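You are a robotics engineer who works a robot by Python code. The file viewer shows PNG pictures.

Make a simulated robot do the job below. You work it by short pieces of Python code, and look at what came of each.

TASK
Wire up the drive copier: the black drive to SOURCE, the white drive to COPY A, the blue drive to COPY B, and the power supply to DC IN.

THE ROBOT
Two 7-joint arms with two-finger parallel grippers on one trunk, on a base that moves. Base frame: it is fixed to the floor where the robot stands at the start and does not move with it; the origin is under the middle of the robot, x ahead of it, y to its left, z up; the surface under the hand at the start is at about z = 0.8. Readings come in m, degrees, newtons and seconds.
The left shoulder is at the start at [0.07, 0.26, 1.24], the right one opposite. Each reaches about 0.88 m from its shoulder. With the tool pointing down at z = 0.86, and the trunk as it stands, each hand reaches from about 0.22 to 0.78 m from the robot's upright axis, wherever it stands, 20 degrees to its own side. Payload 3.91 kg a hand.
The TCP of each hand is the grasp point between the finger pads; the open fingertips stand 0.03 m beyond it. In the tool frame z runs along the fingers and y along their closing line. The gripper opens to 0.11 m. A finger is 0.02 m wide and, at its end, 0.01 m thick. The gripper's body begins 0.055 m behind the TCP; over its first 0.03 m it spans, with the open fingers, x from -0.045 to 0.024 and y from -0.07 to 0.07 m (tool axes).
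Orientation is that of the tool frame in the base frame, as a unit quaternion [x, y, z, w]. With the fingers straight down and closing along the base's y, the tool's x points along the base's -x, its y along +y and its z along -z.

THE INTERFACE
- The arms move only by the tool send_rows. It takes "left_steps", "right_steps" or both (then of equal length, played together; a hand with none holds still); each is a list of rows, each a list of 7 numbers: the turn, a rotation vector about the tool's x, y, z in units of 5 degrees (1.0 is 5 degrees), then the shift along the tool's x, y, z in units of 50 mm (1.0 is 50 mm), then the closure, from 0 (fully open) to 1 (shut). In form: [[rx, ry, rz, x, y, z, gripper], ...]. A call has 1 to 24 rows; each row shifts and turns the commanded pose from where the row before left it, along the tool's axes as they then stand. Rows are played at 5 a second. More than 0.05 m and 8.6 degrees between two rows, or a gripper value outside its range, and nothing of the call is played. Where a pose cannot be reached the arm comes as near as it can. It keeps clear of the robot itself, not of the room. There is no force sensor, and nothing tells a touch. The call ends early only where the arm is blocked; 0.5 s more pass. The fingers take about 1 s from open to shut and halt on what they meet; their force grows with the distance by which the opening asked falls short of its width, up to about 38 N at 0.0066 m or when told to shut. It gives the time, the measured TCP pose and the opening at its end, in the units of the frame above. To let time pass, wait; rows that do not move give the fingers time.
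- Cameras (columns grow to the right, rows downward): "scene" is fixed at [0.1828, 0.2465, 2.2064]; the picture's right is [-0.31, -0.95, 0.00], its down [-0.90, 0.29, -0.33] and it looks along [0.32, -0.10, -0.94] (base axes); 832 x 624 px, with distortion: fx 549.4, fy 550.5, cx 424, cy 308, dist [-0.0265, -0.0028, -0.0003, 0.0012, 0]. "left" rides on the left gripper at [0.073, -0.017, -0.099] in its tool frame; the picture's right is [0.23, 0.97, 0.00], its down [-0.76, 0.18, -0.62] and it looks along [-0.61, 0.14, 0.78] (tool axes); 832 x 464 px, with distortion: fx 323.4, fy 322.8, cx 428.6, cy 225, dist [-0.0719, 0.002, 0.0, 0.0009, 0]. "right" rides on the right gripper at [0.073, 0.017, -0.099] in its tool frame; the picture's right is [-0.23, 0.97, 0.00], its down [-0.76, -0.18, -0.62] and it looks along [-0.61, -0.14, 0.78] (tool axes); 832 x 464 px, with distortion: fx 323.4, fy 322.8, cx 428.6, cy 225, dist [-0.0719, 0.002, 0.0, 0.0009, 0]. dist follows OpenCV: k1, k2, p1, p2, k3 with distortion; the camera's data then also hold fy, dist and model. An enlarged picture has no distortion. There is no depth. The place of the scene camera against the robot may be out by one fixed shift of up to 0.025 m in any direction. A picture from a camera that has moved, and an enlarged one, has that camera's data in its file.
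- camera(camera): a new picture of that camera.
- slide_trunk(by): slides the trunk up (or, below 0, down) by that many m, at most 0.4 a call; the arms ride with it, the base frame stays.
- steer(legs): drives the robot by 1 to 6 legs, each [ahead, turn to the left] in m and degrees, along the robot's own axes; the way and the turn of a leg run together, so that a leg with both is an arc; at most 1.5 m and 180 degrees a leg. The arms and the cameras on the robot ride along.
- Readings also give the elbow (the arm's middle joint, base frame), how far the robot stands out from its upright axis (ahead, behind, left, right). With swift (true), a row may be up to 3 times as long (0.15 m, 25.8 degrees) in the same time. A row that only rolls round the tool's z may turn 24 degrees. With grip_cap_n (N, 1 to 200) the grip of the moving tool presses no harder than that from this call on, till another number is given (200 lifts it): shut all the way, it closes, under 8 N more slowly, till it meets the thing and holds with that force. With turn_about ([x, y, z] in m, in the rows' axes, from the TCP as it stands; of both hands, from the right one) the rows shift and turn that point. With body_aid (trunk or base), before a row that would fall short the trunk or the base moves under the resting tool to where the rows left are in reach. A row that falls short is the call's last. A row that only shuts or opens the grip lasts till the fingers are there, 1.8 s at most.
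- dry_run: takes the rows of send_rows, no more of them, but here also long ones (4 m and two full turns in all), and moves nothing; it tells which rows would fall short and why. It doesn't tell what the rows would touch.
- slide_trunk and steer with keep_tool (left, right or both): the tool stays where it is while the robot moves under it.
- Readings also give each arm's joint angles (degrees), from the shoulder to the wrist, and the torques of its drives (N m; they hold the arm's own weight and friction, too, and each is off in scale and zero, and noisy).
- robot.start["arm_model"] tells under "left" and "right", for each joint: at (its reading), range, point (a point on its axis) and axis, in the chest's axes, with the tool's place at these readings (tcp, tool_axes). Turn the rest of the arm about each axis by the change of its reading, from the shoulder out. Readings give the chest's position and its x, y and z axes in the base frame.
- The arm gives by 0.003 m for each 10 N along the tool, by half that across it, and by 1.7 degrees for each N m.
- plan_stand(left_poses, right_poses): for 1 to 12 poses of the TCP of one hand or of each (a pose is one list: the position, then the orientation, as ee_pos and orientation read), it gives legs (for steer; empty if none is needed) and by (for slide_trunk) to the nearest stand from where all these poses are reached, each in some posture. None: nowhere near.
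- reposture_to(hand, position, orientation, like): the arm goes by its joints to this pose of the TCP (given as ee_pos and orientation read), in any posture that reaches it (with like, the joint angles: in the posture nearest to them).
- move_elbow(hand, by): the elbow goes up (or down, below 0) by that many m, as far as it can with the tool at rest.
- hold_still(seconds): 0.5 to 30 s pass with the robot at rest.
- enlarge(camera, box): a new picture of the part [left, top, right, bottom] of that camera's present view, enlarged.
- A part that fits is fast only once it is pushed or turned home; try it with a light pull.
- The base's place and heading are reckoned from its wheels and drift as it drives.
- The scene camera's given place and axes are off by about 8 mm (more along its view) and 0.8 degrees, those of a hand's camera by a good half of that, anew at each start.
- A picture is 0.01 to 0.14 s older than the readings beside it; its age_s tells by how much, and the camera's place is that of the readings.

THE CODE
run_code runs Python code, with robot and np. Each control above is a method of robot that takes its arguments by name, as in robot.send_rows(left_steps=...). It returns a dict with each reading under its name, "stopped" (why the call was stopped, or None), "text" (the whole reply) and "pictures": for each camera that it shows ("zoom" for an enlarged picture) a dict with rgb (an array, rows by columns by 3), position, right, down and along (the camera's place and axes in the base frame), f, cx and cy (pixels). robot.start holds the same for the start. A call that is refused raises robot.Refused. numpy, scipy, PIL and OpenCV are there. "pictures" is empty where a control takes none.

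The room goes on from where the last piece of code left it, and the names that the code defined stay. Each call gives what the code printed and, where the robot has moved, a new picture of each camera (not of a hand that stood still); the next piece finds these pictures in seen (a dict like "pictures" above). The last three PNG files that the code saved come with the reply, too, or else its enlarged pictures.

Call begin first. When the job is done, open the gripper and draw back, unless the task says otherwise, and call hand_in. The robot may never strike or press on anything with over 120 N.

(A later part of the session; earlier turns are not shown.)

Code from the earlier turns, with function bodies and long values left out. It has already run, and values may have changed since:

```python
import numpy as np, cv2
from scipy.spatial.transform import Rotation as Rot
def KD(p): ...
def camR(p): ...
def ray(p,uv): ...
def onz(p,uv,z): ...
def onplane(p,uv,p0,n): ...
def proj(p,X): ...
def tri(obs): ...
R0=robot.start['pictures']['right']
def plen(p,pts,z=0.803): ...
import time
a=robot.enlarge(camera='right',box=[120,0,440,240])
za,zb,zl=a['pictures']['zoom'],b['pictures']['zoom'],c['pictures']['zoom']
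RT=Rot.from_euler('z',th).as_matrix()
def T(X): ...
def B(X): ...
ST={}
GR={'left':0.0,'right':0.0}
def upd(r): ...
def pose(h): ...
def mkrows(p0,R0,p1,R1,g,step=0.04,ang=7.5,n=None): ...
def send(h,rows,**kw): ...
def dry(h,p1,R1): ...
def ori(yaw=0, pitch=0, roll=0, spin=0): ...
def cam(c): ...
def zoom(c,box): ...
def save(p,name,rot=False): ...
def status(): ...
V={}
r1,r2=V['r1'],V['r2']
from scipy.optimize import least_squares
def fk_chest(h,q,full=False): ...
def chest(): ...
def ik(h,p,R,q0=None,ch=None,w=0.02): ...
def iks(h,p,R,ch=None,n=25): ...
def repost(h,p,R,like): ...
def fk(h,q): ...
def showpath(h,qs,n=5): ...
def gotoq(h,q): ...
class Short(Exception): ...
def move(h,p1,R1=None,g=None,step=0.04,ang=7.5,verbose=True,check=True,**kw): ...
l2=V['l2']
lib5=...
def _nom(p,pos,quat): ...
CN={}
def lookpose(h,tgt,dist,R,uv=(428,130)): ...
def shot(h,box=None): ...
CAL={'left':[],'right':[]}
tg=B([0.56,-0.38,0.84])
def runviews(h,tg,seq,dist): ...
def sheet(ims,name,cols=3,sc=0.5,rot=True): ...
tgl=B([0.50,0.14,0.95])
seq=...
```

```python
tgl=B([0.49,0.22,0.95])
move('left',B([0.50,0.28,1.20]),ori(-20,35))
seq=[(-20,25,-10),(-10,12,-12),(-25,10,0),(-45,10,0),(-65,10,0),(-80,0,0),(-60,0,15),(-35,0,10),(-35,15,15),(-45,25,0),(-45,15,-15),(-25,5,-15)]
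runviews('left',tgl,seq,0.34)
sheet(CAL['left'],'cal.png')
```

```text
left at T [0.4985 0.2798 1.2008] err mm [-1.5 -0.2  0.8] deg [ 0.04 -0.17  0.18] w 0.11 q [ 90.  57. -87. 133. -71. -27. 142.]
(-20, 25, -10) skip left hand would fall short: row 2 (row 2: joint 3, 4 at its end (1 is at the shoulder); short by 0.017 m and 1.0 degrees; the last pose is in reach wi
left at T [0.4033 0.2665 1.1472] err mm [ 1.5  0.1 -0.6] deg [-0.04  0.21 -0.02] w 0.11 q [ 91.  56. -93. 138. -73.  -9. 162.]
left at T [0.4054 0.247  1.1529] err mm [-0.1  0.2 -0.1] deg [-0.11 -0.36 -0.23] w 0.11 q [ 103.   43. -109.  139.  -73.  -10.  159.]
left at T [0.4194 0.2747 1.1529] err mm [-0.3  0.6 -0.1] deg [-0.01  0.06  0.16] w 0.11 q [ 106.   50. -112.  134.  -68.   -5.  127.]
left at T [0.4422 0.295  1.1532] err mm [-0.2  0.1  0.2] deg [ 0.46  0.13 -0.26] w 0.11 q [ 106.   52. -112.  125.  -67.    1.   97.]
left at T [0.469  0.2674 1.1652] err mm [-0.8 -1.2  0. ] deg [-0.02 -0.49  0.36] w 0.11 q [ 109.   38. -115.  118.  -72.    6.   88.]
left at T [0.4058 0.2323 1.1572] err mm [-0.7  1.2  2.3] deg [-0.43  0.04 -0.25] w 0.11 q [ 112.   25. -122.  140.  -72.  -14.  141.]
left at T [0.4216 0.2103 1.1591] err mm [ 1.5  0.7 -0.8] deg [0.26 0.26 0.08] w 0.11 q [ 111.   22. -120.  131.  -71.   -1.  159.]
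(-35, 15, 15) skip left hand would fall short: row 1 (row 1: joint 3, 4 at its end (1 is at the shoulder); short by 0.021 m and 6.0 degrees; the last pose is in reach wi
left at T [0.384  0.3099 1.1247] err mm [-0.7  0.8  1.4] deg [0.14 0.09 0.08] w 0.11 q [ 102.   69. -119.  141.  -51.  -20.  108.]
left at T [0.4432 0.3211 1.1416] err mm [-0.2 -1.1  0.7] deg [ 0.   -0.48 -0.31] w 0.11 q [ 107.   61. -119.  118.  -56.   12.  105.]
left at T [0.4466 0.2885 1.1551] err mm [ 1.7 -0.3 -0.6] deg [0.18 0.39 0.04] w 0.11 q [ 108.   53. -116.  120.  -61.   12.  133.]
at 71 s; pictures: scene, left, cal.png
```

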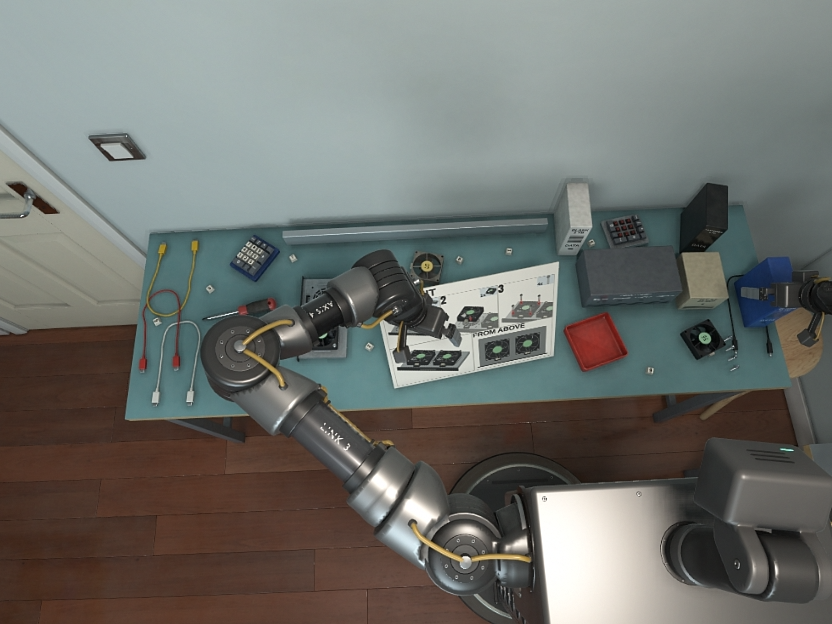

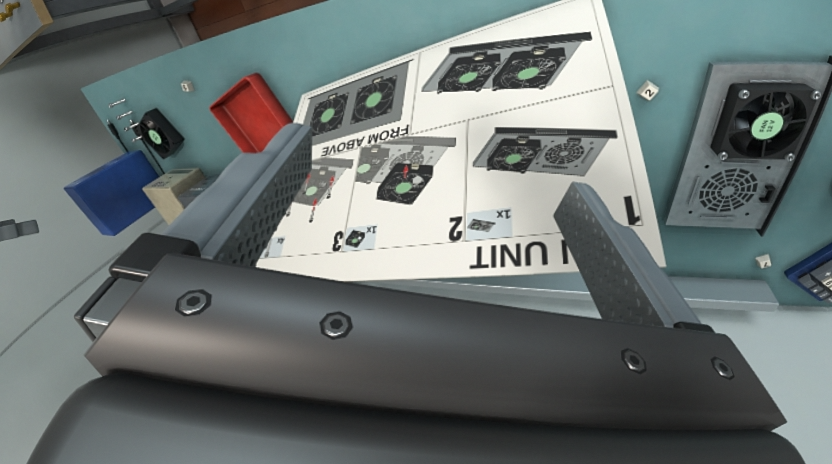

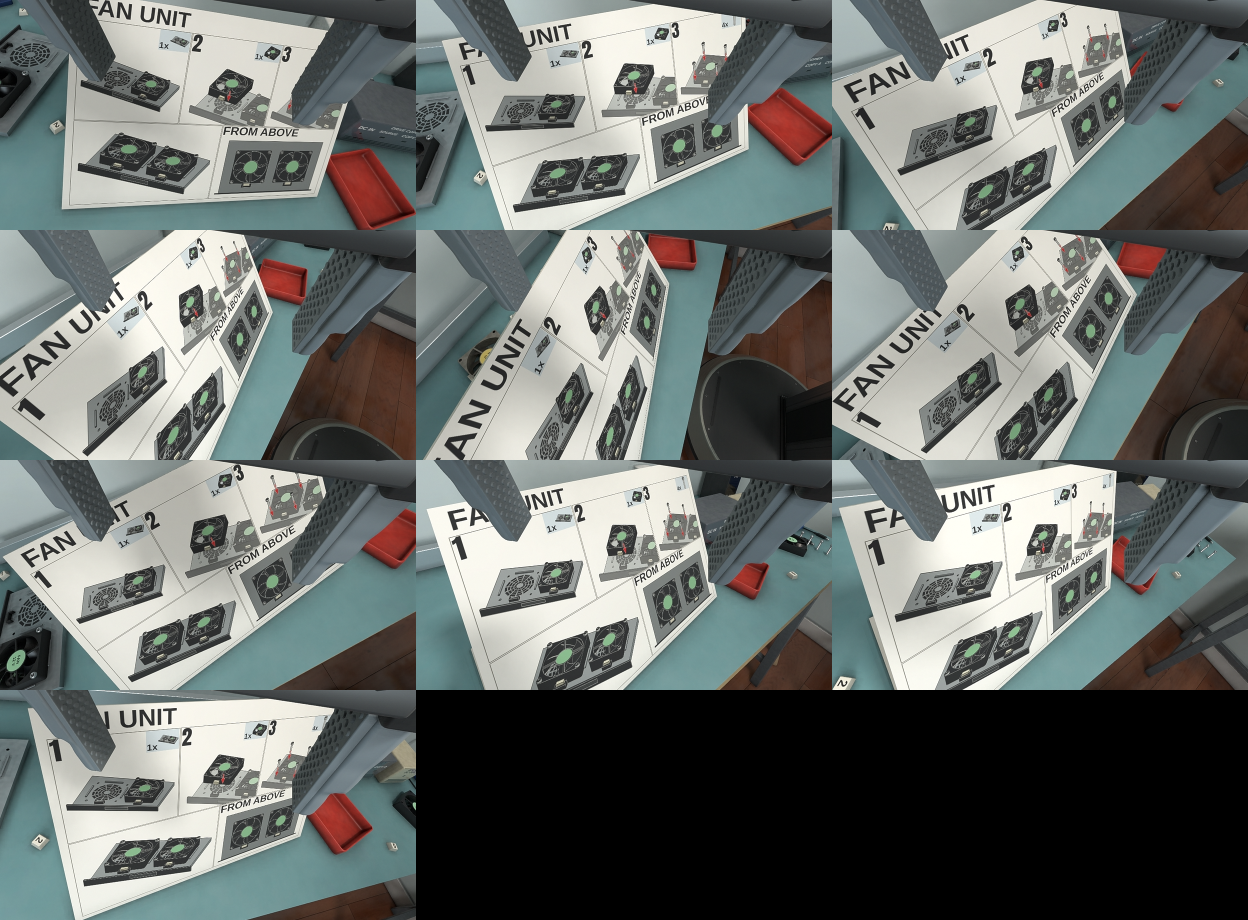

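```python
lib6=r'''
from scipy.sparse import lil_matrix
def gripmask(h,p):
    poly={'right':[(0,470),(150,390),(175,325),(215,285),(255,222),(300,178),(334,212),(300,295),(585,252),(548,175),(548,122),(582,124),(606,150),(665,225),(735,255),(750,345),(832,440),(832,470)],
          'left':[(0,470),(75,350),(65,310),(110,235),(160,222),(235,148),(290,117),(318,122),(318,175),(265,258),(590,305),(548,218),(572,176),(598,182),(645,228),(690,310),(740,330),(832,440),(832,470)]}[h]
    b=robot.start['pictures'][h];K,d=KD(b)
    n=cv2.undistortPoints(np.array([poly],float),K,d)[:,0] if False else cv2.undistortPoints(np.array(poly,float)[:,None],K,d)[:,0]
    K2,d2=KD(p);uv=cv2.projectPoints(np.c_[n,np.ones(len(n))],np.zeros(3),np.zeros(3),K2,d2)[0][:,0]
    m=np.full(p['rgb'].shape[:2],255,np.uint8);cv2.fillPoly(m,[uv.astype(np.int32)],0)
    return cv2.erode(m,np.ones((15,15),np.uint8))
def norm_pts(p,uv):
    K,d=KD(p);return cv2.undistortPoints(np.array(uv,float)[:,None],K,d)[:,0]
def tracks_of(views,gate=0.02,ratio=0.75):
    sift=cv2.SIFT_create(nfeatures=3000,contrastThreshold=0.015);F=[]
    for p in views:
        g=cv2.cvtColor(p['rgb'],cv2.COLOR_RGB2GRAY);k,d=sift.detectAndCompute(g,gripmask(p['h'],p))
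        d=np.sqrt(d/d.sum(1,keepdims=True))
        uv=np.array([x.pt for x in k])-0.25;n=norm_pts(p,uv);v=np.c_[n,np.ones(len(n))]@camR(p).T;v/=np.linalg.norm(v,axis=1,keepdims=True)
        F.append((uv,d.astype(np.float32),v,n))
    par={}
    def find(a):
        while par.setdefault(a,a)!=a:a=par[a]
        return a
    for i in range(len(views)):
        for j in range(i+1,len(views)):
            b=views[j]['position']-views[i]['position'];b=b/np.linalg.norm(b)
            ms=cv2.BFMatcher().knnMatch(F[i][1],F[j][1],k=2);gd=[]
            for m,m2 in ms:
                if m.distance>ratio*m2.distance:continue
                n=np.cross(b,F[i][2][m.queryIdx]);n/=np.linalg.norm(n)
                if abs(n@F[j][2][m.trainIdx])<gate*2: gd.append((m.queryIdx,m.trainIdx))
            if len(gd)<12:continue
            gd=np.array(gd);E,inl=cv2.findEssentialMat(F[i][3][gd[:,0]],F[j][3][gd[:,1]],np.eye(3),cv2.RANSAC,0.999,0.002)
            for (a,c),o in zip(gd,inl[:,0]):
                if o: par[find((i,a))]=find((j,c))
    G={}
    for a in list(par):G.setdefault(find(a),[]).append(a)
    return [[(i,F[i][3][a]) for i,a in t] for t in G.values() if len(t)>=3 and len({i for i,a in t})==len(t)]
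def run_ba(views,tr,hs,sp=0.0007,sr=0.0025,so=0.001):
    nv=len(views);Rs=np.array([camR(p) for p in views]);Ps=np.array([p['position'] for p in views]);hi=np.array([hs.index(p['h']) for p in views])
    def cams(x):
        e=x[:6*len(hs)].reshape(-1,6)[hi]+x[6*len(hs):].reshape(-1,6)
        return Rs@Rot.from_rotvec(e[:,:3]).as_matrix(),Ps+np.einsum('nij,nj->ni',Rs,e[:,3:])
    x=np.zeros(6*len(hs)+6*nv)
    for thr in(0.03,0.006,0.003,None):
        vi=np.array([i for t in tr for i,n in t]);ti=np.array([k for k,t in enumerate(tr) for _ in t]);N=np.array([np.r_[n,1] for t in tr for i,n in t])
        def rp(x):
            R,P=cams(x);v=np.einsum('nij,nj->ni',R[vi],N);v/=np.linalg.norm(v,axis=1,keepdims=True)
            M=np.eye(3)-v[:,:,None]*v[:,None,:];A=np.zeros((len(tr),3,3));b=np.zeros((len(tr),3));np.add.at(A,ti,M);np.add.at(b,ti,np.einsum('nij,nj->ni',M,P[vi]))
            X=np.linalg.solve(A+1e-9*np.eye(3),b[...,None])[...,0];Y=np.einsum('nji,nj->ni',R[vi],X[ti]-P[vi]);return Y[:,:2]/Y[:,2:]-N[:,:2],X,Y[:,2]
        def f(x):
            e=rp(x)[0]/so;s=(e**2).sum(1,keepdims=True)+1e-12;e=e*np.sqrt(np.log1p(s/4)*4/s)
            return np.r_[e.ravel(),(x[:6*len(hs)].reshape(-1,6)/np.array([.008]*3+[.004]*3)).ravel(),(x[6*len(hs):].reshape(-1,6)/np.array([sr]*3+[sp]*3)).ravel()]
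        if thr!=0.03:
            s=least_squares(f,x,x_scale=0.001,max_nfev=25);x=s.x
        e,X,zz=rp(x);en=np.linalg.norm(e,axis=1)
        if thr is None:break
        bad=np.zeros(len(tr),bool);np.logical_or.at(bad,ti,(en>thr)|(zz<0.08)|(zz>2.5));tr=[t for t,b in zip(tr,bad) if not b]
    cov=np.linalg.inv(s.jac.T@s.jac)
    return x,np.sqrt(np.diag(cov)),np.median(en),len(tr),X
'''
open('lib6.py','w').write(lib6); exec(lib6)
EXT={}
for h in('left','right'):
    t0=time.time();tr=tracks_of(CAL[h]);x,sd,med,nt,X=run_ba(CAL[h],tr,[h])
    EXT[h]=x[:6]
    print(h,len(tr),nt,'med',med,'rot deg',np.degrees(x[:3]),'+-',np.degrees(sd[:3]),'mm',x[3:6]*1000,'+-',sd[3:6]*1000,time.time()-t0)
    e=x[6:].reshape(-1,6);print(np.degrees(e[:,:3]).std(0),e[:,3:].std(0)*1000)
```

```text
left 891 835 med 0.00037872217055724244 rot deg [ 0.0521 -0.4791  0.2311] +- [0.1142 0.1293 0.1489] mm [-5.1742  3.0584  0.9836] +- [0.6446 1.3356 3.812 ] 8.658074140548706
[0.0627 0.0482 0.0595] [0.3546 0.4819 0.3106]
right 201 156 med 0.0004344909764749077 rot deg [-0.1032 -0.5122  0.0912] +- [0.1342 0.1585 0.1828] mm [0.4477 0.4681 0.3521] +- [0.871  1.4038 3.83  ] 5.076720952987671
[0.0805 0.0594 0.0452] [0.2899 0.4917 0.3773]
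at 71 s; pictures: none, as the robot has not moved
```

```python
def runposes(h,ps,box=[168,0,688,290]):
    for P,o in ps:
        try: move(h,B(P),ori(*o))
        except Short as e:
            print(P,'skip',str(e)[:150]);continue
        upd(robot.hold_still(seconds=0.5))
        CAL[h].append(shot(h,box))
runposes('left',[([0.47,0.38,1.16],(-25,10,0)),([0.44,0.40,1.06],(-25,15,0)),([0.42,0.28,1.08],(-25,15,0)),([0.42,0.12,1.10],(-35,10,0)),([0.48,0.12,1.2],(-35,10,0)),([0.50,0.27,1.25],(-25,10,0))])
runposes('right',[([0.46,-0.50,1.05],(10,15,0)),([0.44,-0.40,0.97],(10,18,0)),([0.45,-0.32,0.95],(10,20,0)),([0.45,-0.22,0.95],(10,20,0)),([0.45,-0.22,1.04],(10,15,0)),([0.45,-0.30,1.14],(10,15,0)),([0.47,-0.42,1.18],(10,10,0))])
for h in('left','right'):
    t0=time.time();tr=tracks_of(CAL[h]);x,sd,med,nt,X=run_ba(CAL[h],tr,[h])
    EXT[h]=x[:6]
    print(h,len(tr),nt,'med',med,'rot deg',np.degrees(x[:3]),'+-',np.degrees(sd[:3]),'mm',x[3:6]*1000,'+-',sd[3:6]*1000,time.time()-t0)
    e=x[6:].reshape(-1,6);print(np.degrees(e[:,:3]).std(0),e[:,3:].std(0)*1000)
sheet(CAL['right'][10:],'cal.png')
```

```text
left at T [0.4695 0.3814 1.1588] err mm [-0.5  1.4 -1.2] deg [-0.3   0.08 -0.38] w 0.11 q [ 112.   60. -120.  119.  -67.   -0.  122.]
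left at T [0.4403 0.4004 1.061 ] err mm [0.3 0.4 1. ] deg [ 0.05 -0.21 -0.06] w 0.11 q [  99.   66. -124.  120.  -51.  -16.  112.]
left at T [0.4202 0.2799 1.0795] err mm [ 0.2 -0.1 -0.5] deg [ 0.05 -0.21 -0.06] w 0.11 q [ 100.   48. -122.  133.  -58.  -24.  143.]
left at T [0.4212 0.119  1.0989] err mm [ 1.2 -1.  -1.1] deg [-0.17 -0.05  0.3 ] w 0.11 q [ 100.   18. -115.  127.  -63.  -15.  160.]
left at T [0.4799 0.1214 1.2011] err mm [-0.1  1.4  1.1] deg [-0.02  0.01  0.31] w 0.11 q [ 112.   22. -110.  118.  -66.    4.  152.]
left at T [0.5004 0.2705 1.2511] err mm [0.4 0.5 1.1] deg [ 0.13 -0.08 -0.34] w 0.11 q [ 121.   42. -114.  118.  -71.   11.  140.]
right at T [ 0.4596 -0.5     1.0481] err mm [-0.4 -0.  -1.9] deg [-0.08 -0.07 -0.26] w 0.1099 q [  83.   74. -102.  106.  -58.  -12.  108.]
right at T [ 0.4387 -0.399   0.9714] err mm [-1.3  1.   1.4] deg [ 0.16  0.26 -0.02] w 0.1099 q [  71.   65. -106.  113.  -45.  -29.  117.]
right at T [ 0.451  -0.3193  0.9488] err mm [ 1.   0.7 -1.2] deg [ 0.14 -0.06 -0.14] w 0.1099 q [  68.   54. -106.  113.  -45.  -38.  126.]
right at T [ 0.4504 -0.2206  0.9492] err mm [ 0.4 -0.6 -0.8] deg [-0.27  0.07  0.25] w 0.1099 q [  69.   37. -107.  114.  -57.  -44.  147.]
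right at T [ 0.4476 -0.2216  1.0412] err mm [-2.4 -1.6  1.2] deg [ 0.23 -0.43 -0.1 ] w 0.1099 q [  84.   36. -107.  124.  -71.  -30.  165.]
right at T [ 0.4489 -0.3012  1.1402] err mm [-1.1 -1.2  0.2] deg [-0.22  0.05 -0.05] w 0.1099 q [ 104.   50. -111.  131.  -72.  -14.  160.]
right at T [ 0.4703 -0.4181  1.1807] err mm [0.3 1.9 0.7] deg [0.02 0.35 0.  ] w 0.1099 q [ 112.   63. -115.  116.  -74.    1.  132.]
left 1119 970 med 0.0004147312093130209 rot deg [ 0.1339 -0.4548  0.2086] +- [0.0935 0.0999 0.0986] mm [-5.0615  1.0507  7.8   ] +- [0.565  0.8092 1.0913] 24.193593740463257
[0.0578 0.0512 0.0558] [0.3566 0.5377 0.4282]
right 413 328 med 0.0004284464012532393 rot deg [-0.0916 -0.5971  0.1456] +- [0.1062 0.1045 0.1101] mm [ 1.1602  0.619  -1.9167] +- [0.7215 0.9201 1.2013] 11.004459619522095
[0.0657 0.0583 0.0528] [0.326  0.5368 0.3876]
at 96 s; pictures: scene, right, left, cal.png
```

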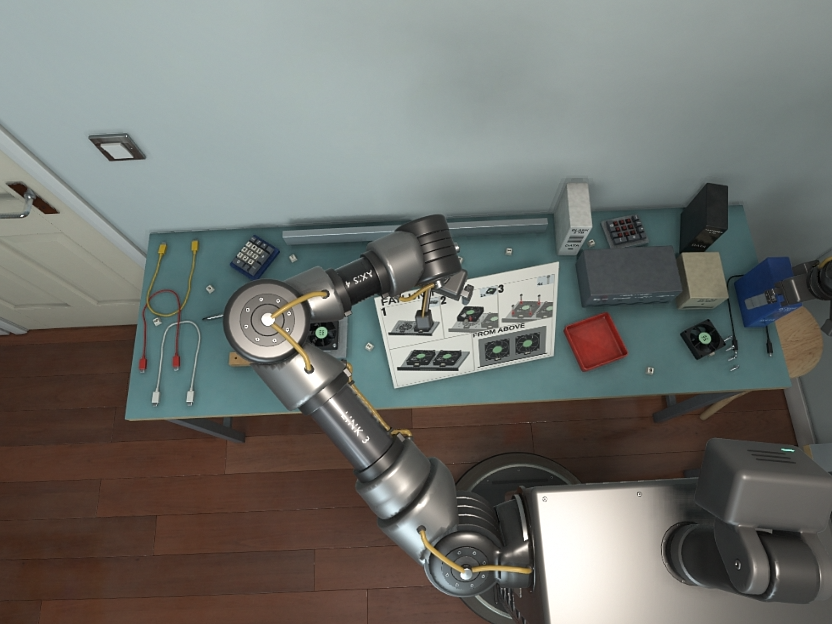

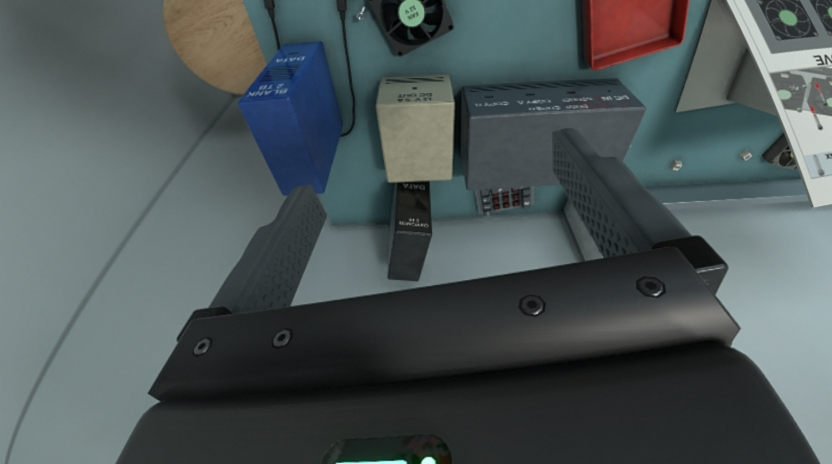

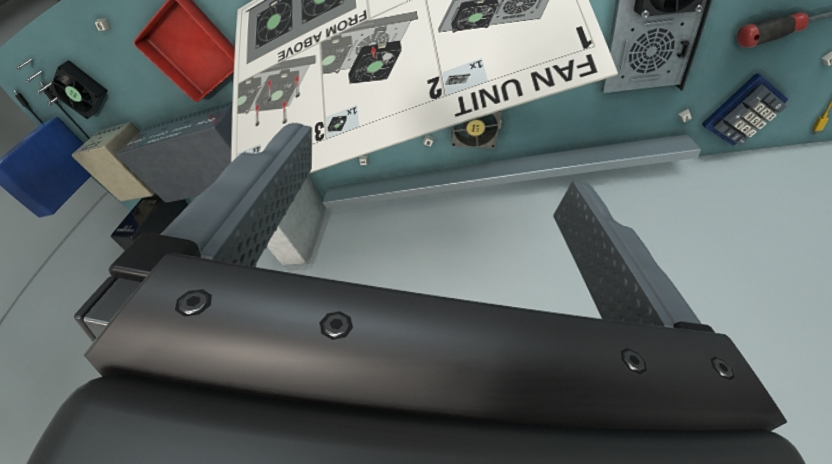

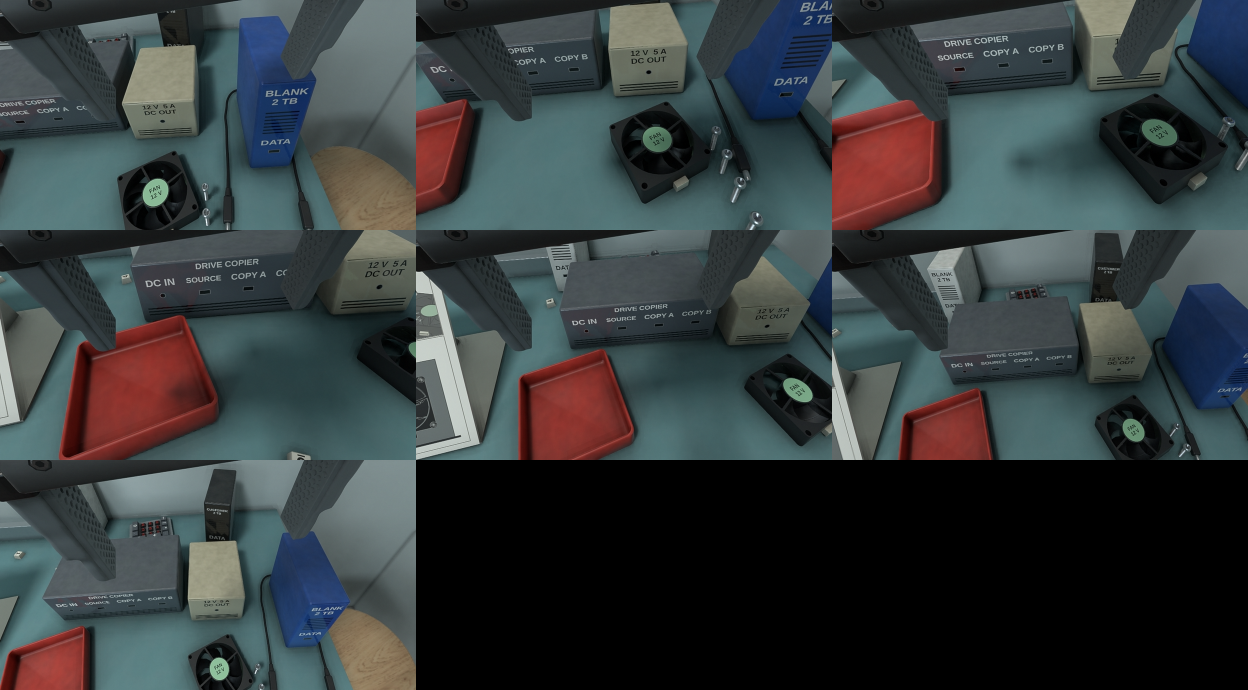

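```python
lib7=r'''
def nomrot(s):
    al=np.array([-0.607,-s*0.142,0.782]);rt=np.array([-s*0.228,0.9737,0]);al/=np.linalg.norm(al);rt-=al*(rt@al);rt/=np.linalg.norm(rt)
    return np.stack([rt,np.cross(al,rt),al],1)
CN={'left':(np.array([0.073,-0.017,-0.099]),nomrot(-1)),'right':(np.array([0.073,0.017,-0.099]),nomrot(1))}
def fix(p,h=None):
    p=dict(p);h=h or p['h'];p['h']=h
    if p.get('fixed'):return p
    R=camR(p);Rt=R@CN[h][1].T;p['ctool']=(p['position']-Rt@CN[h][0],Rt)
    e=EXT[h];p['position']=p['position']+R@e[3:];R=R@Rot.from_rotvec(e[:3]).as_matrix()
    p['right'],p['down'],p['along']=R.T;p['fixed']=True;return p
def intool(p):
    p=dict(p);P,Rt=p['ctool'];p['position']=Rt.T@(p['position']-P)
    for k in('right','down','along'):p[k]=Rt.T@p[k]
    return p
def snap(h,box=None): return fix(shot(h,box))
def draw(p,pts=(),lines=(),col=(255,0,255),img=None,r=4):
    im=np.ascontiguousarray(p['rgb']).copy() if img is None else img
    for X in pts:
        u=proj(p,X);cv2.circle(im,(int(round(u[0]*16)),int(round(u[1]*16))),r*16,col,1,cv2.LINE_AA,4)
    for L in lines:
        L=np.array(L);Q=np.concatenate([np.linspace(a,b,6) for a,b in zip(L[:-1],L[1:])])
        if ((Q-p['position'])@p['along']).min()<0.01:continue
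        u=proj(p,Q);cv2.polylines(im,[np.round(np.clip(u,-1e4,1e4)*16).astype(np.int32)],False,col,1,cv2.LINE_AA,4)
    return im
'''
open('lib7.py','w').write(lib7); exec(lib7)
FZ={}
FZ['la']=snap('left',[170,110,370,340]);FZ['lb']=snap('left',[540,165,740,395]);FZ['ra']=snap('right',[170,160,370,390]);FZ['rb']=snap('right',[500,105,700,335])
for k,p in FZ.items(): print(k,p['rgb'].shape,p['f'],p['cx'],p['cy'])
save(np.concatenate([FZ['la']['rgb'],FZ['lb']['rgb']],0),'a.png');save(np.concatenate([FZ['ra']['rgb'],FZ['rb']['rgb']],0),'b.png')
```

```text
la (461, 832, 3) 606.3 729.9 230.3
lb (461, 832, 3) 585.9 0.9 117.7
ra (461, 832, 3) 601.9 731.2 128.1
rb (461, 832, 3) 604.9 77.6 240.5
at 96 s; pictures: a.png, b.png
```

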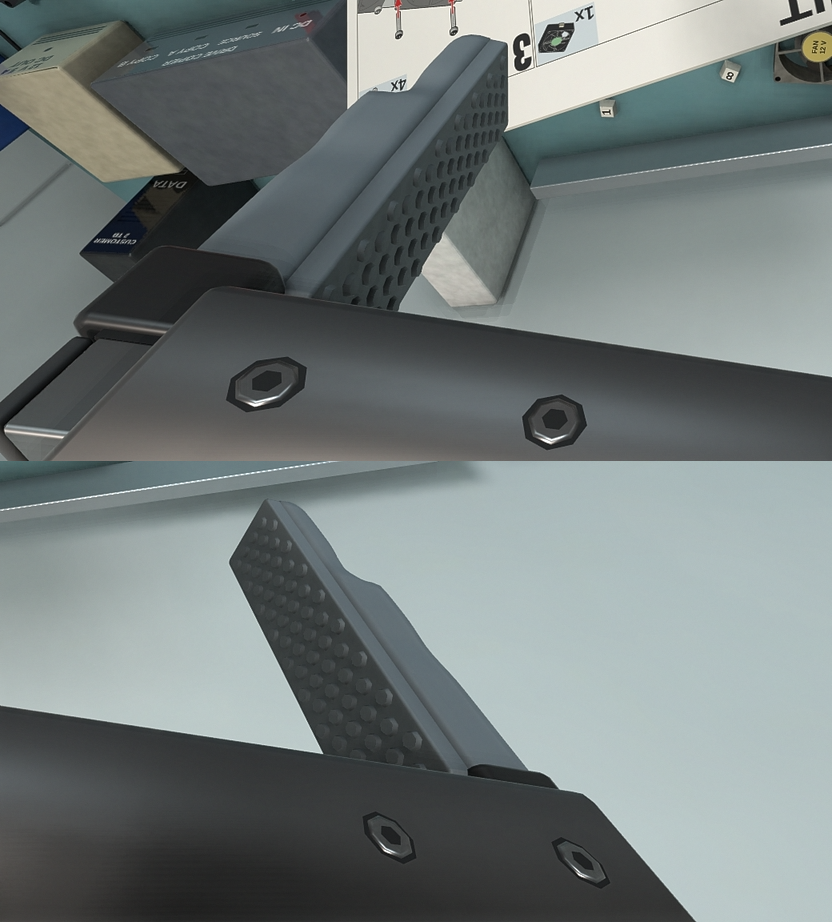

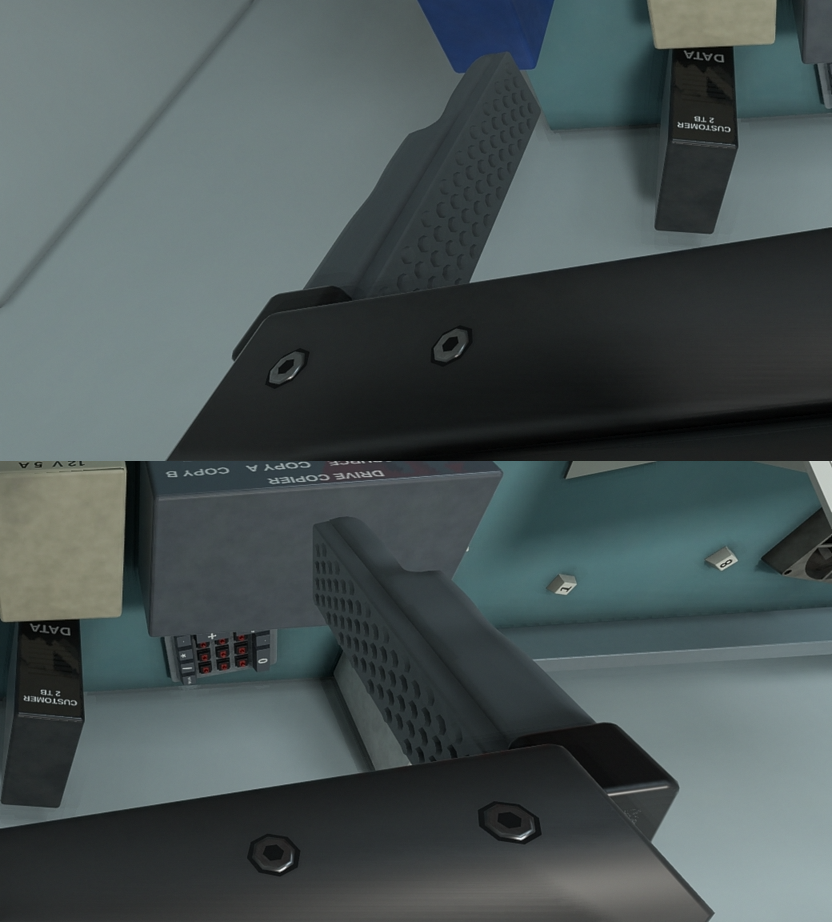

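```python
obs={'la':{'s1-':(265,381),'s2-':(555,419),'t+-':(507,41),'t--':(508,124)},'lb':{'s2+':(390,375),'s1+':(582,400),'t++':(266,38),'t-+':(229,101)},
'ra':{'s1-':(286,367),'s2-':(450,344),'t+-':(508,52),'t--':(541,110)},'rb':{'s2+':(273,391),'s1+':(510,359),'t++':(314,63),'t-+':(314,136)}}
for k,o in obs.items():
    p=intool(FZ[k])
    for n,uv in o.items():
        if n[0]=='t': print(k,n,onplane(p,uv,[0,0.055*(1 if n[2]=='+' else -1),0],[0,1,0])*1000)
for n,(a_,b_) in {'s1-':('la','ra'),'s2-':('la','ra'),'s2+':('lb','rb'),'s1+':('lb','rb')}.items():
    X,e=tri([(intool(FZ[a_]),obs[a_][n]),(intool(FZ[b_]),obs[b_][n])]);print(n,X*1000,np.array(e)*1000)
E0={h:EXT[h].copy() for h in EXT}
def f(x):
    r=[]
    ex={'l':x[:6],'r':x[6:12]};xs,y1,y2,zs,a_,zt,x0=x[12:]
    for k,o in obs.items():
        h='left' if k[0]=='l' else 'right';e=ex[k[0]];c_,Rc=CN[h];P=c_+Rc@e[3:];R_=Rc@Rot.from_rotvec(e[:3]).as_matrix();p=FZ[k]
        for n,uv in o.items():
            s=1 if n[2]=='+' else -1
            X=np.array([xs,s*(y1 if n[1]=='1' else y2),zs]) if n[0]=='s' else np.array([x0+(a_ if n[1]=='+' else -a_),s*0.055,zt])
            Y=R_.T@(X-P);r+=list((np.array([p['cx']+p['f']*Y[0]/Y[2],p['cy']+p['f']*Y[1]/Y[2]])-uv)/1.5)
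    sg=np.array([0.002]*3+[0.0007,0.0009,0.0012])
    return np.r_[r,(x[:6]-E0['left'])/sg,(x[6:12]-E0['right'])/sg,x0/0.0005,(zt-0.03)/0.003]
s=least_squares(f,np.r_[E0['left'],E0['right'],0.024,0.05,0.025,-0.06,0.01,0.03,0],x_scale=0.001)
print(s.fun.round(1));print(np.degrees(s.x[:3]),s.x[3:6]*1000,np.degrees(s.x[6:9]),s.x[9:12]*1000,s.x[12:]*1000)
```

```text
la t+- [ 11.0209 -55.      26.4797]
la t-- [ -8.6521 -55.      27.0541]
lb t++ [10.977  55.     25.7514]
lb t-+ [-7.9559 55.     25.8094]
ra t+- [ 10.2793 -55.      27.3951]
ra t-- [ -8.6194 -55.      27.8739]
rb t++ [11.2079 55.     25.7183]
rb t-+ [-7.0553 55.     25.6834]
s1- [ 23.103  -46.2461 -65.0856] [0.3962 0.3962]
s2- [ 23.7377 -24.9868 -65.5087] [0.3753 0.3753]
s2+ [ 24.462   24.7858 -66.1005] [0.4022 0.4022]
s1+ [ 24.7309  44.8869 -66.3294] [0.3395 0.3395]
[ 0.3 -0.1 -0.1  0.2 -0.1  0.8 -0.6 -0.4  0.2 -0.3  0.1  0.1 -0.3 -0.1 -0.2 -0.2 -0.1  0.   0.4  0.1  0.  -0.6 -0.2  0.2  0.2  0.3  0.1 -0.3 -0.6 -0.2 -0.5
  0.8 -0.1 -0.6 -0.6 -0.1  0.2  1.1 -0.3 -0.7 -0.2  0.3  0.7  0.3  0.8 -1. ]
[ 0.1262 -0.523   0.1437] [-5.1423  1.2367  9.129 ] [-0.1264 -0.6776  0.1231] [ 1.3384  1.2338 -1.506 ] [ 23.3336  45.3228  24.8292 -65.4622   9.4452  27.0441   0.4016]
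at 96 s; pictures: none, as the robot has not moved
```

```python
EXT['left']=s.x[:6].copy();EXT['right']=s.x[6:12].copy()
import pickle; pickle.dump(EXT,open('ext.pkl','wb'))
move('right',B([0.60,-0.47,1.08]),ori(10,0)); upd(robot.hold_still(seconds=0.5))
m1=snap('right',[250,0,650,250])
move('right',B([0.66,-0.30,1.08]),ori(10,0)); upd(robot.hold_still(seconds=0.5))
m2=snap('right',[130,20,720,300])
move('right',B([0.62,-0.16,1.08]),ori(15,5)); upd(robot.hold_still(seconds=0.5))
m3=snap('right',[250,0,650,250])
save(m1,'a.png');save(m2,'b.png');save(m3,'c.png')
```

```text
right at T [ 0.6008 -0.469   1.0798] err mm [ 0.8  1.  -0.2] deg [0.23 0.1  0.14] w 0.1099 q [  95.   40. -122.   62.  -67.   17.  104.]
right at T [ 0.6598 -0.3012  1.079 ] err mm [-0.2 -1.2 -1. ] deg [ 0.11 -0.12 -0.43] w 0.1099 q [  92.   19. -118.   51.  -69.   19.  115.]
right at T [ 0.6215 -0.1588  1.0796] err mm [ 1.5  1.2 -0.4] deg [-0.11  0.41  0.29] w 0.1099 q [  93.   14. -112.   72.  -67.    6.  134.]
at 103 s; pictures: scene, right, a.png, b.png, c.png
```

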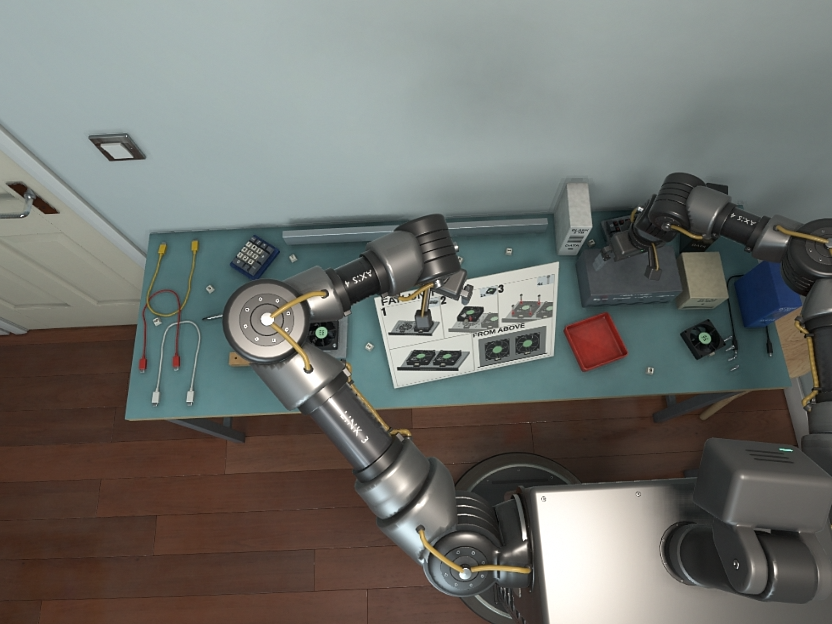

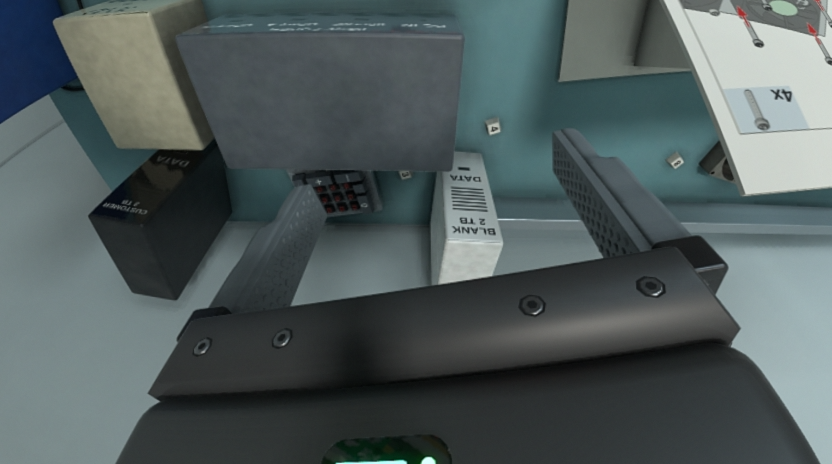

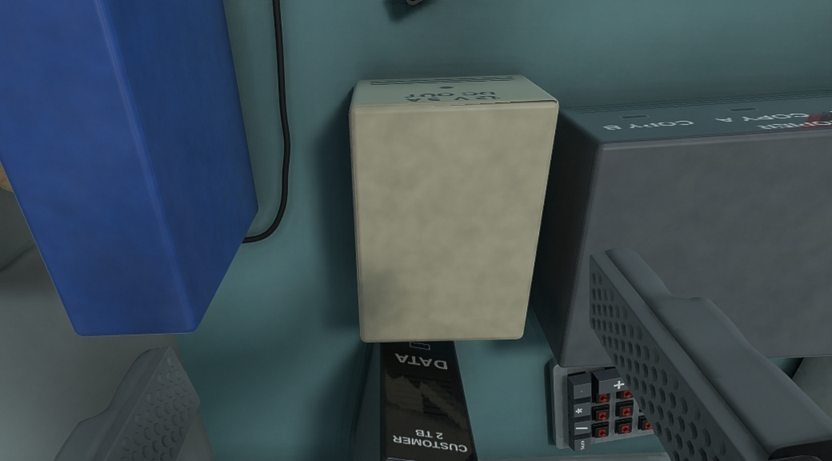

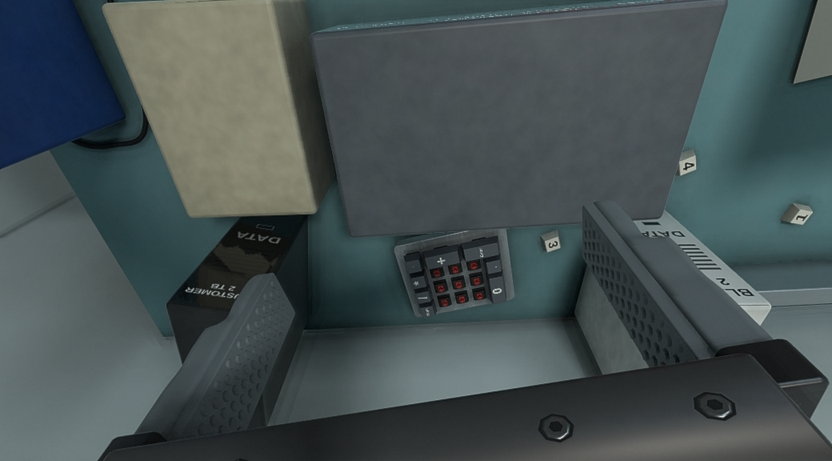

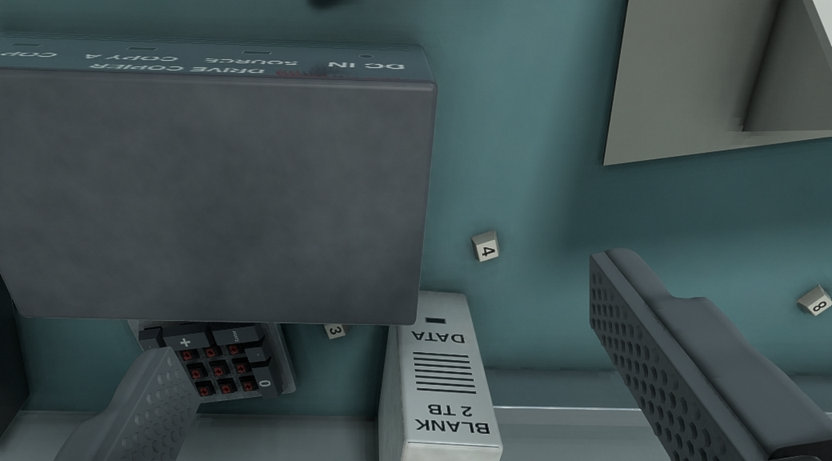

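```python
m3f=fix(seen['right'],'right');r2f=fix(r2,'right');r1f=fix(r1,'right');R0f=fix(R0,'right');r2z=fix(V['r2z'],'right');r1z=fix(V['r1z'],'right')
pts={
'psu top back L':[(m1,(523,338)),(m2,(294,213)),(r2f,(479,148))],
'psu top back R':[(m1,(361,341)),(m2,(189,217)),(m3f,(115,148))],
'psu top front L':[(m1,(558,102)),(m3f,(148,12))],
'psu top front R':[(m1,(350,110)),(m2,(103,5)),(m3f,(54,20))],
'cop top front R':[(m1,(599,143)),(m2,(313,34)),(m3f,(179,37))],
'cop top back R':[(m1,(562,367)),(m2,(350,236)),(m3,(20,317))],
'cop top back L':[(m2,(663,217)),(m3,(415,325))],
'cop top front L':[(m2,(727,0)),(m3,(437,82))],
'black top front R':[(m2,(166,304)),(m3f,(88,215)),(r2z,(832-509,461-133))],
'black top front L':[(m3f,(123,220)),(r2z,(832-342,461-131))],
'black top back L':[(m3f,(176,300)),(l2fix:=fix(l2,'left'),(0,0))][:1]+[(fix(zl,'left'),(39,392))],
'black port':[(m1,(420,345)),(m2,(265,227)),(r2z,(832-412,461-256))],
'white port':[(m3,(435,320)),(m2,(651,222))],
'white top front L':[(m3,(502,447)),(m2,(771,306))],
'key4':[(m3,(487,249)),(m2,(688,166))],
'key3':[(m3,(336,331)),(m2,(553,243))],
'card base corner':[(m3,(603,165)),(m2,(794,83))],
'black bot back L':[(m3f,(231,213)),(m2,(305,327))],
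}
for k,o in pts.items():
    X,e=tri(o); print(k,T(X),np.round(np.array(e)*1000,1))
print('table back edge',T(onz(m2,(400,324),0.8)),T(onz(m2,(560,318),0.8)),'corner',T(onz(m2,(164,337),0.8)))
print('white top front R',T(onz(m3,(404,445),0.96)),'white bot BR',T(onz(m2,(575,314),0.8)),'black top back R',T(onz(m3f,(132,293),0.96)))
```

```text
psu top back L [ 0.6966 -0.3905  0.9087] [4.3 4.  7.2]
psu top back R [ 0.7017 -0.4849  0.8871] [0.6 1.5 1.1]
psu top front L [ 0.5789 -0.3838  0.8858] [0.5 0.5]
psu top front R [ 0.5759 -0.4804  0.8834] [1.3 1.2 0.5]
cop top front R [ 0.5975 -0.362   0.8888] [0.5 1.  0.7]
cop top back R [ 0.7229 -0.3627  0.8944] [0.4 0.7 0.7]
cop top back L [ 0.7226 -0.1299  0.8955] [0. 0.]
cop top front L [ 0.5972 -0.1296  0.891 ] [0.8 0.8]
black top front R [ 0.7274 -0.4716  0.9668] [0.6 1.  1.6]
black top front L [ 0.7262 -0.4188  0.9817] [6.7 6.7]
black top back L [ 0.9014 -0.4874  0.9408] [0.2 0.2]
black port [ 0.7337 -0.4465  0.8438] [1.1 1.5 2.6]
white port [ 0.7501 -0.1107  0.847 ] [0.2 0.2]
white top front L [ 0.7555 -0.0834  0.9648] [0.5 0.5]
key4 [ 0.7148 -0.0744  0.8123] [1.2 1.2]
key3 [ 0.7835 -0.1819  0.8129] [0.8 0.8]
card base corner [ 0.6577 -0.0085  0.8065] [0.5 0.5]
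black bot back L [ 0.8787 -0.4623  0.7958] [5.1 5.1]
table back edge [ 0.8847 -0.3462  0.8   ] [ 0.8882 -0.158   0.8   ] corner [ 0.8856 -0.6373  0.8   ]
white top front R [ 0.7593 -0.1371  0.96  ] white bot BR [ 0.8835 -0.1415  0.8   ] black top back R [ 0.8603 -0.5141  0.96  ]
at 103 s; pictures: none, as the robot has not moved
```

```python
move('right',B([0.60,-0.22,1.20]),ori(15,20))
move('right',B([0.52,-0.24,1.23]),ori(20,25))
move('left',B([0.52,0.24,1.23]),ori(-20,25))
status()
r=upd(robot.steer(legs=[[0,90.2],[-0.30,0],[0,-90]])); print(r['stopped']); status()
```

```text
right at T [ 0.5977 -0.2201  1.2   ] err mm [-2.3 -0.1  0. ] deg [-0.15 -0.15 -0.19] w 0.1099 q [ 105.   33. -105.  102.  -68.   -6.  143.]
right at T [ 0.5188 -0.2403  1.2289] err mm [-1.2 -0.3 -1.1] deg [-0.18  0.01 -0.16] w 0.1099 q [ 110.   44. -104.  125.  -70.  -10.  150.]
left at T [0.5193 0.2399 1.2282] err mm [-0.7 -0.1 -1.8] deg [-0.17 -0.19 -0.28] w 0.11 q [ 115.   43. -112.  125.  -63.  -10.  150.]
left [0.5193 0.2399 1.2282] 0.11 [115.1, 42.9, -112.5, 125.2, -63.2, -10.2, 150.5] elbow [0.3446 0.4965 1.5261]
right [ 0.5192 -0.24    1.2288] 0.1099 [109.5, 43.5, -103.8, 124.4, -69.7, -10.2, 150.1] elbow [ 0.348  -0.4981  1.5   ]
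[-0.0006, -0.0032, -15.5] [-0.0001, -0.0005, 1.4106] [-0.92, 0.02] [0.562, 0.284, 0.572, 0.571]
None
left [ 0.528  -0.0516  1.2284] 0.11 [114.9, 43.0, -112.4, 125.1, -63.3, -10.0, 150.3] elbow [0.3515 0.2015 1.5228]
right [ 0.5383 -0.5305  1.2304] 0.1099 [109.3, 43.5, -103.5, 124.4, -69.8, -10.2, 150.0] elbow [ 0.3738 -0.7949  1.5017]
[-0.0655, -0.2927, -14.3] [-0.0665, -0.2932, 1.4102] [-0.921, 0.019] [0.562, 0.284, 0.574, 0.57]
at 117 s; pictures: scene, right, left
```

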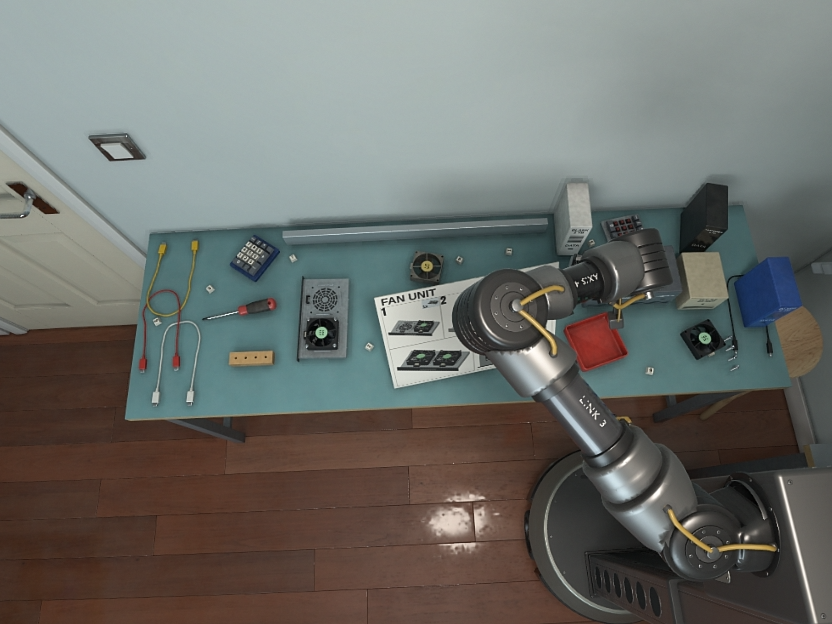

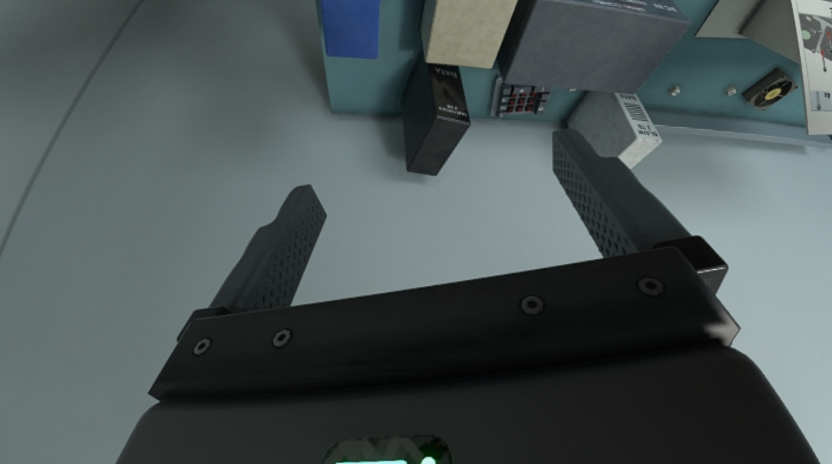

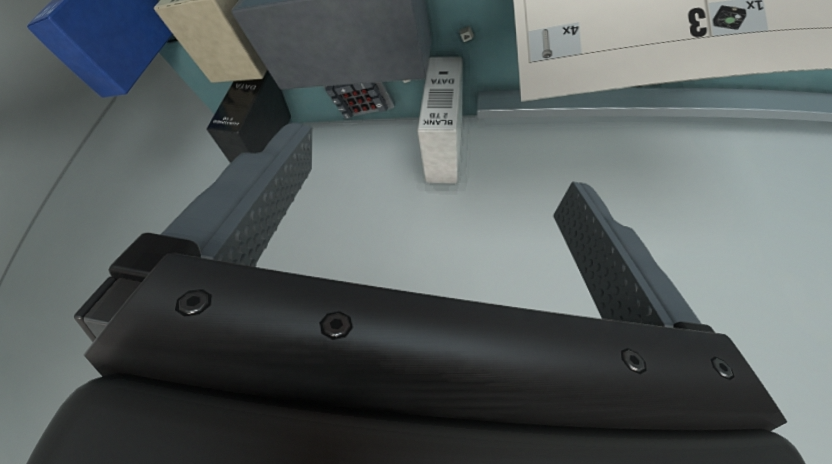

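```python
lib8=r'''
OFF=np.zeros(3)
def T(X): return (np.array(X,float)-OFF)@RT
def B(X): return RT@np.array(X,float)+OFF
def Tv(X): return np.array(X,float)@RT
def Bv(X): return RT@np.array(X,float)
def move(h,p1,R1=None,g=None,step=0.04,ang=7.5,verbose=True,check=True,**kw):
    p0,R0_=pose(h)
    if R1 is None:R1=R0_
    if g is not None: GR[h]=g
    p1=np.array(p1,float)
    if check:
        t=dry(h,p1,R1)
        if not t.startswith('every row'): raise Short(t)
    r=send(h,mkrows(p0,R0_,p1,R1,GR[h],step,ang),**kw)
    p,R=pose(h)
    if verbose: print(h,'at T',T(p),'err mm',np.round(Tv(p-p1)*1000,1),'deg',np.round(np.degrees(Rot.from_matrix(R@R1.T).as_rotvec()),1),'w',ST[h+'_width'],'q',np.round(ST[h+'_joint angles']).astype(int))
    if r['stopped']: raise Short(str(r['stopped']))
    return r
def feats(p):
    g=cv2.cvtColor(p['rgb'],cv2.COLOR_RGB2GRAY);k,d=cv2.SIFT_create(nfeatures=3000,contrastThreshold=0.015).detectAndCompute(g,gripmask(p['h'],p))
    return np.array([x.pt for x in k])-0.25,np.sqrt(d/d.sum(1,keepdims=True)).astype(np.float32)
DB=[]
def addmap(views):
    tr=tracks_of(views);F=[feats(p) for p in views];Ns=[norm_pts(p,f[0]) for p,f in zip(views,F)]
    per=[[] for _ in views]
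    for t in tr:
        idx=[(i,int(np.argmin(np.abs(Ns[i]-n).sum(1)))) for i,n in t]
        X,e=tri([(views[i],F[i][0][a]) for i,a in idx])
        P=np.array([views[i]['position'] for i,a in idx])
        if max(e)<0.002 and np.ptp(P,axis=0).max()>0.06 and 0.78<X[2]<1.1:
            for i,a in idx: per[i].append((F[i][1][a],T(X)))
    for o in per:
        if len(o)>5: DB.append((np.array([d for d,x in o]),np.array([x for d,x in o])))
def register(views,excl=lambda X:np.zeros(len(X),bool),apply=True):
    global OFF,RT
    O=[];Vv=[];XS=[]
    for p in views:
        uv,d=feats(p);n=norm_pts(p,uv);v=np.c_[n,np.ones(len(n))]@camR(p).T;v/=np.linalg.norm(v,axis=1,keepdims=True);got=set()
        for D,X in DB:
            ex=excl(X)
            for m,m2 in cv2.BFMatcher().knnMatch(D,d,k=2):
                key=(m.trainIdx,)
                if m.distance<0.75*m2.distance and not ex[m.queryIdx] and key not in got:
                    got.add(key);O.append(T(p['position']));Vv.append(Tv(v[m.trainIdx]));XS.append(X[m.queryIdx])
    O,Vv,XS=map(np.array,(O,Vv,XS));c0=XS.mean(0)
    def res(x):
        Y=(XS-c0)@Rot.from_euler('z',x[2]).as_matrix().T+c0+[x[0],x[1],0]-O;return np.cross(Y,Vv)
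    hit=O+Vv*((XS[:,2]-O[:,2])/Vv[:,2])[:,None];best=(0,None);rng=np.random.default_rng(0)
    for _ in range(1500):
        i,j=rng.choice(len(XS),2,replace=False);a=XS[j]-XS[i];b=hit[j]-hit[i]
        if np.linalg.norm(a[:2])<0.05:continue
        an=np.arctan2(a[0]*b[1]-a[1]*b[0],a[0]*b[0]+a[1]*b[1])
        if abs(an)>0.15:continue
        t=hit[i]-(Rot.from_euler('z',an).as_matrix()@(XS[i]-c0)+c0);x=[t[0],t[1],an];n=(np.linalg.norm(res(x),axis=1)<0.0025).sum()
        if n>best[0]:best=(n,x)
    x=least_squares(lambda x:res(x).ravel()/0.001,best[1],loss='cauchy',x_scale=0.001).x
    inl=np.linalg.norm(res(x),axis=1)<0.0025
    print('register: matches',len(XS),'inliers',inl.sum(),'shift mm',np.round(x[:2]*1000,1),'deg',round(np.degrees(x[2]),2),'span',np.ptp(XS[inl],axis=0).round(2))
    if apply and inl.sum()>=10:
        Rz=Rot.from_euler('z',x[2]).as_matrix();OFF=OFF+RT@(c0-Rz@c0+[x[0],x[1],0]);RT=RT@Rz
    return x
'''
open('lib8.py','w').write(lib8); exec(lib8)
addmap([fix(p) for p in CAL['right']]+[m1,m2,m3]);addmap([fix(p) for p in CAL['left']])
print(len(DB),sum(len(d[0]) for d in DB))
move('right',B([0.44,-0.45,1.05]),ori(10,18)); upd(robot.hold_still(seconds=0.5))
a=snap('right',[168,0,688,290]);register([a])
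move('right',B([0.43,-0.52,0.97]),ori(10,10)); upd(robot.hold_still(seconds=0.5))
sA=snap('right',[300,20,560,165]);save(sA,'a.png',True)
```

```text
34 7162
Traceback (most recent call last):
  File "code28", line 68, in <module>
    move('right',B([0.44,-0.45,1.05]),ori(10,18)); upd(robot.hold_still(seconds=0.5))
    ~~~~^^^^^^^^^^^^^^^^^^^^^^^^^^^^^^^^^^^^^^^^^
Short: right hand would fall short: row 2, 3 (row 2: joint 5, 7 at its end (1 is at the shoulder); short by 0.01 m and 1.0 degrees; another posture of the arm reaches the last pose; with body_aid the robot looks for a place from which the rows are in reach)
at 117 s; pictures: scene
```

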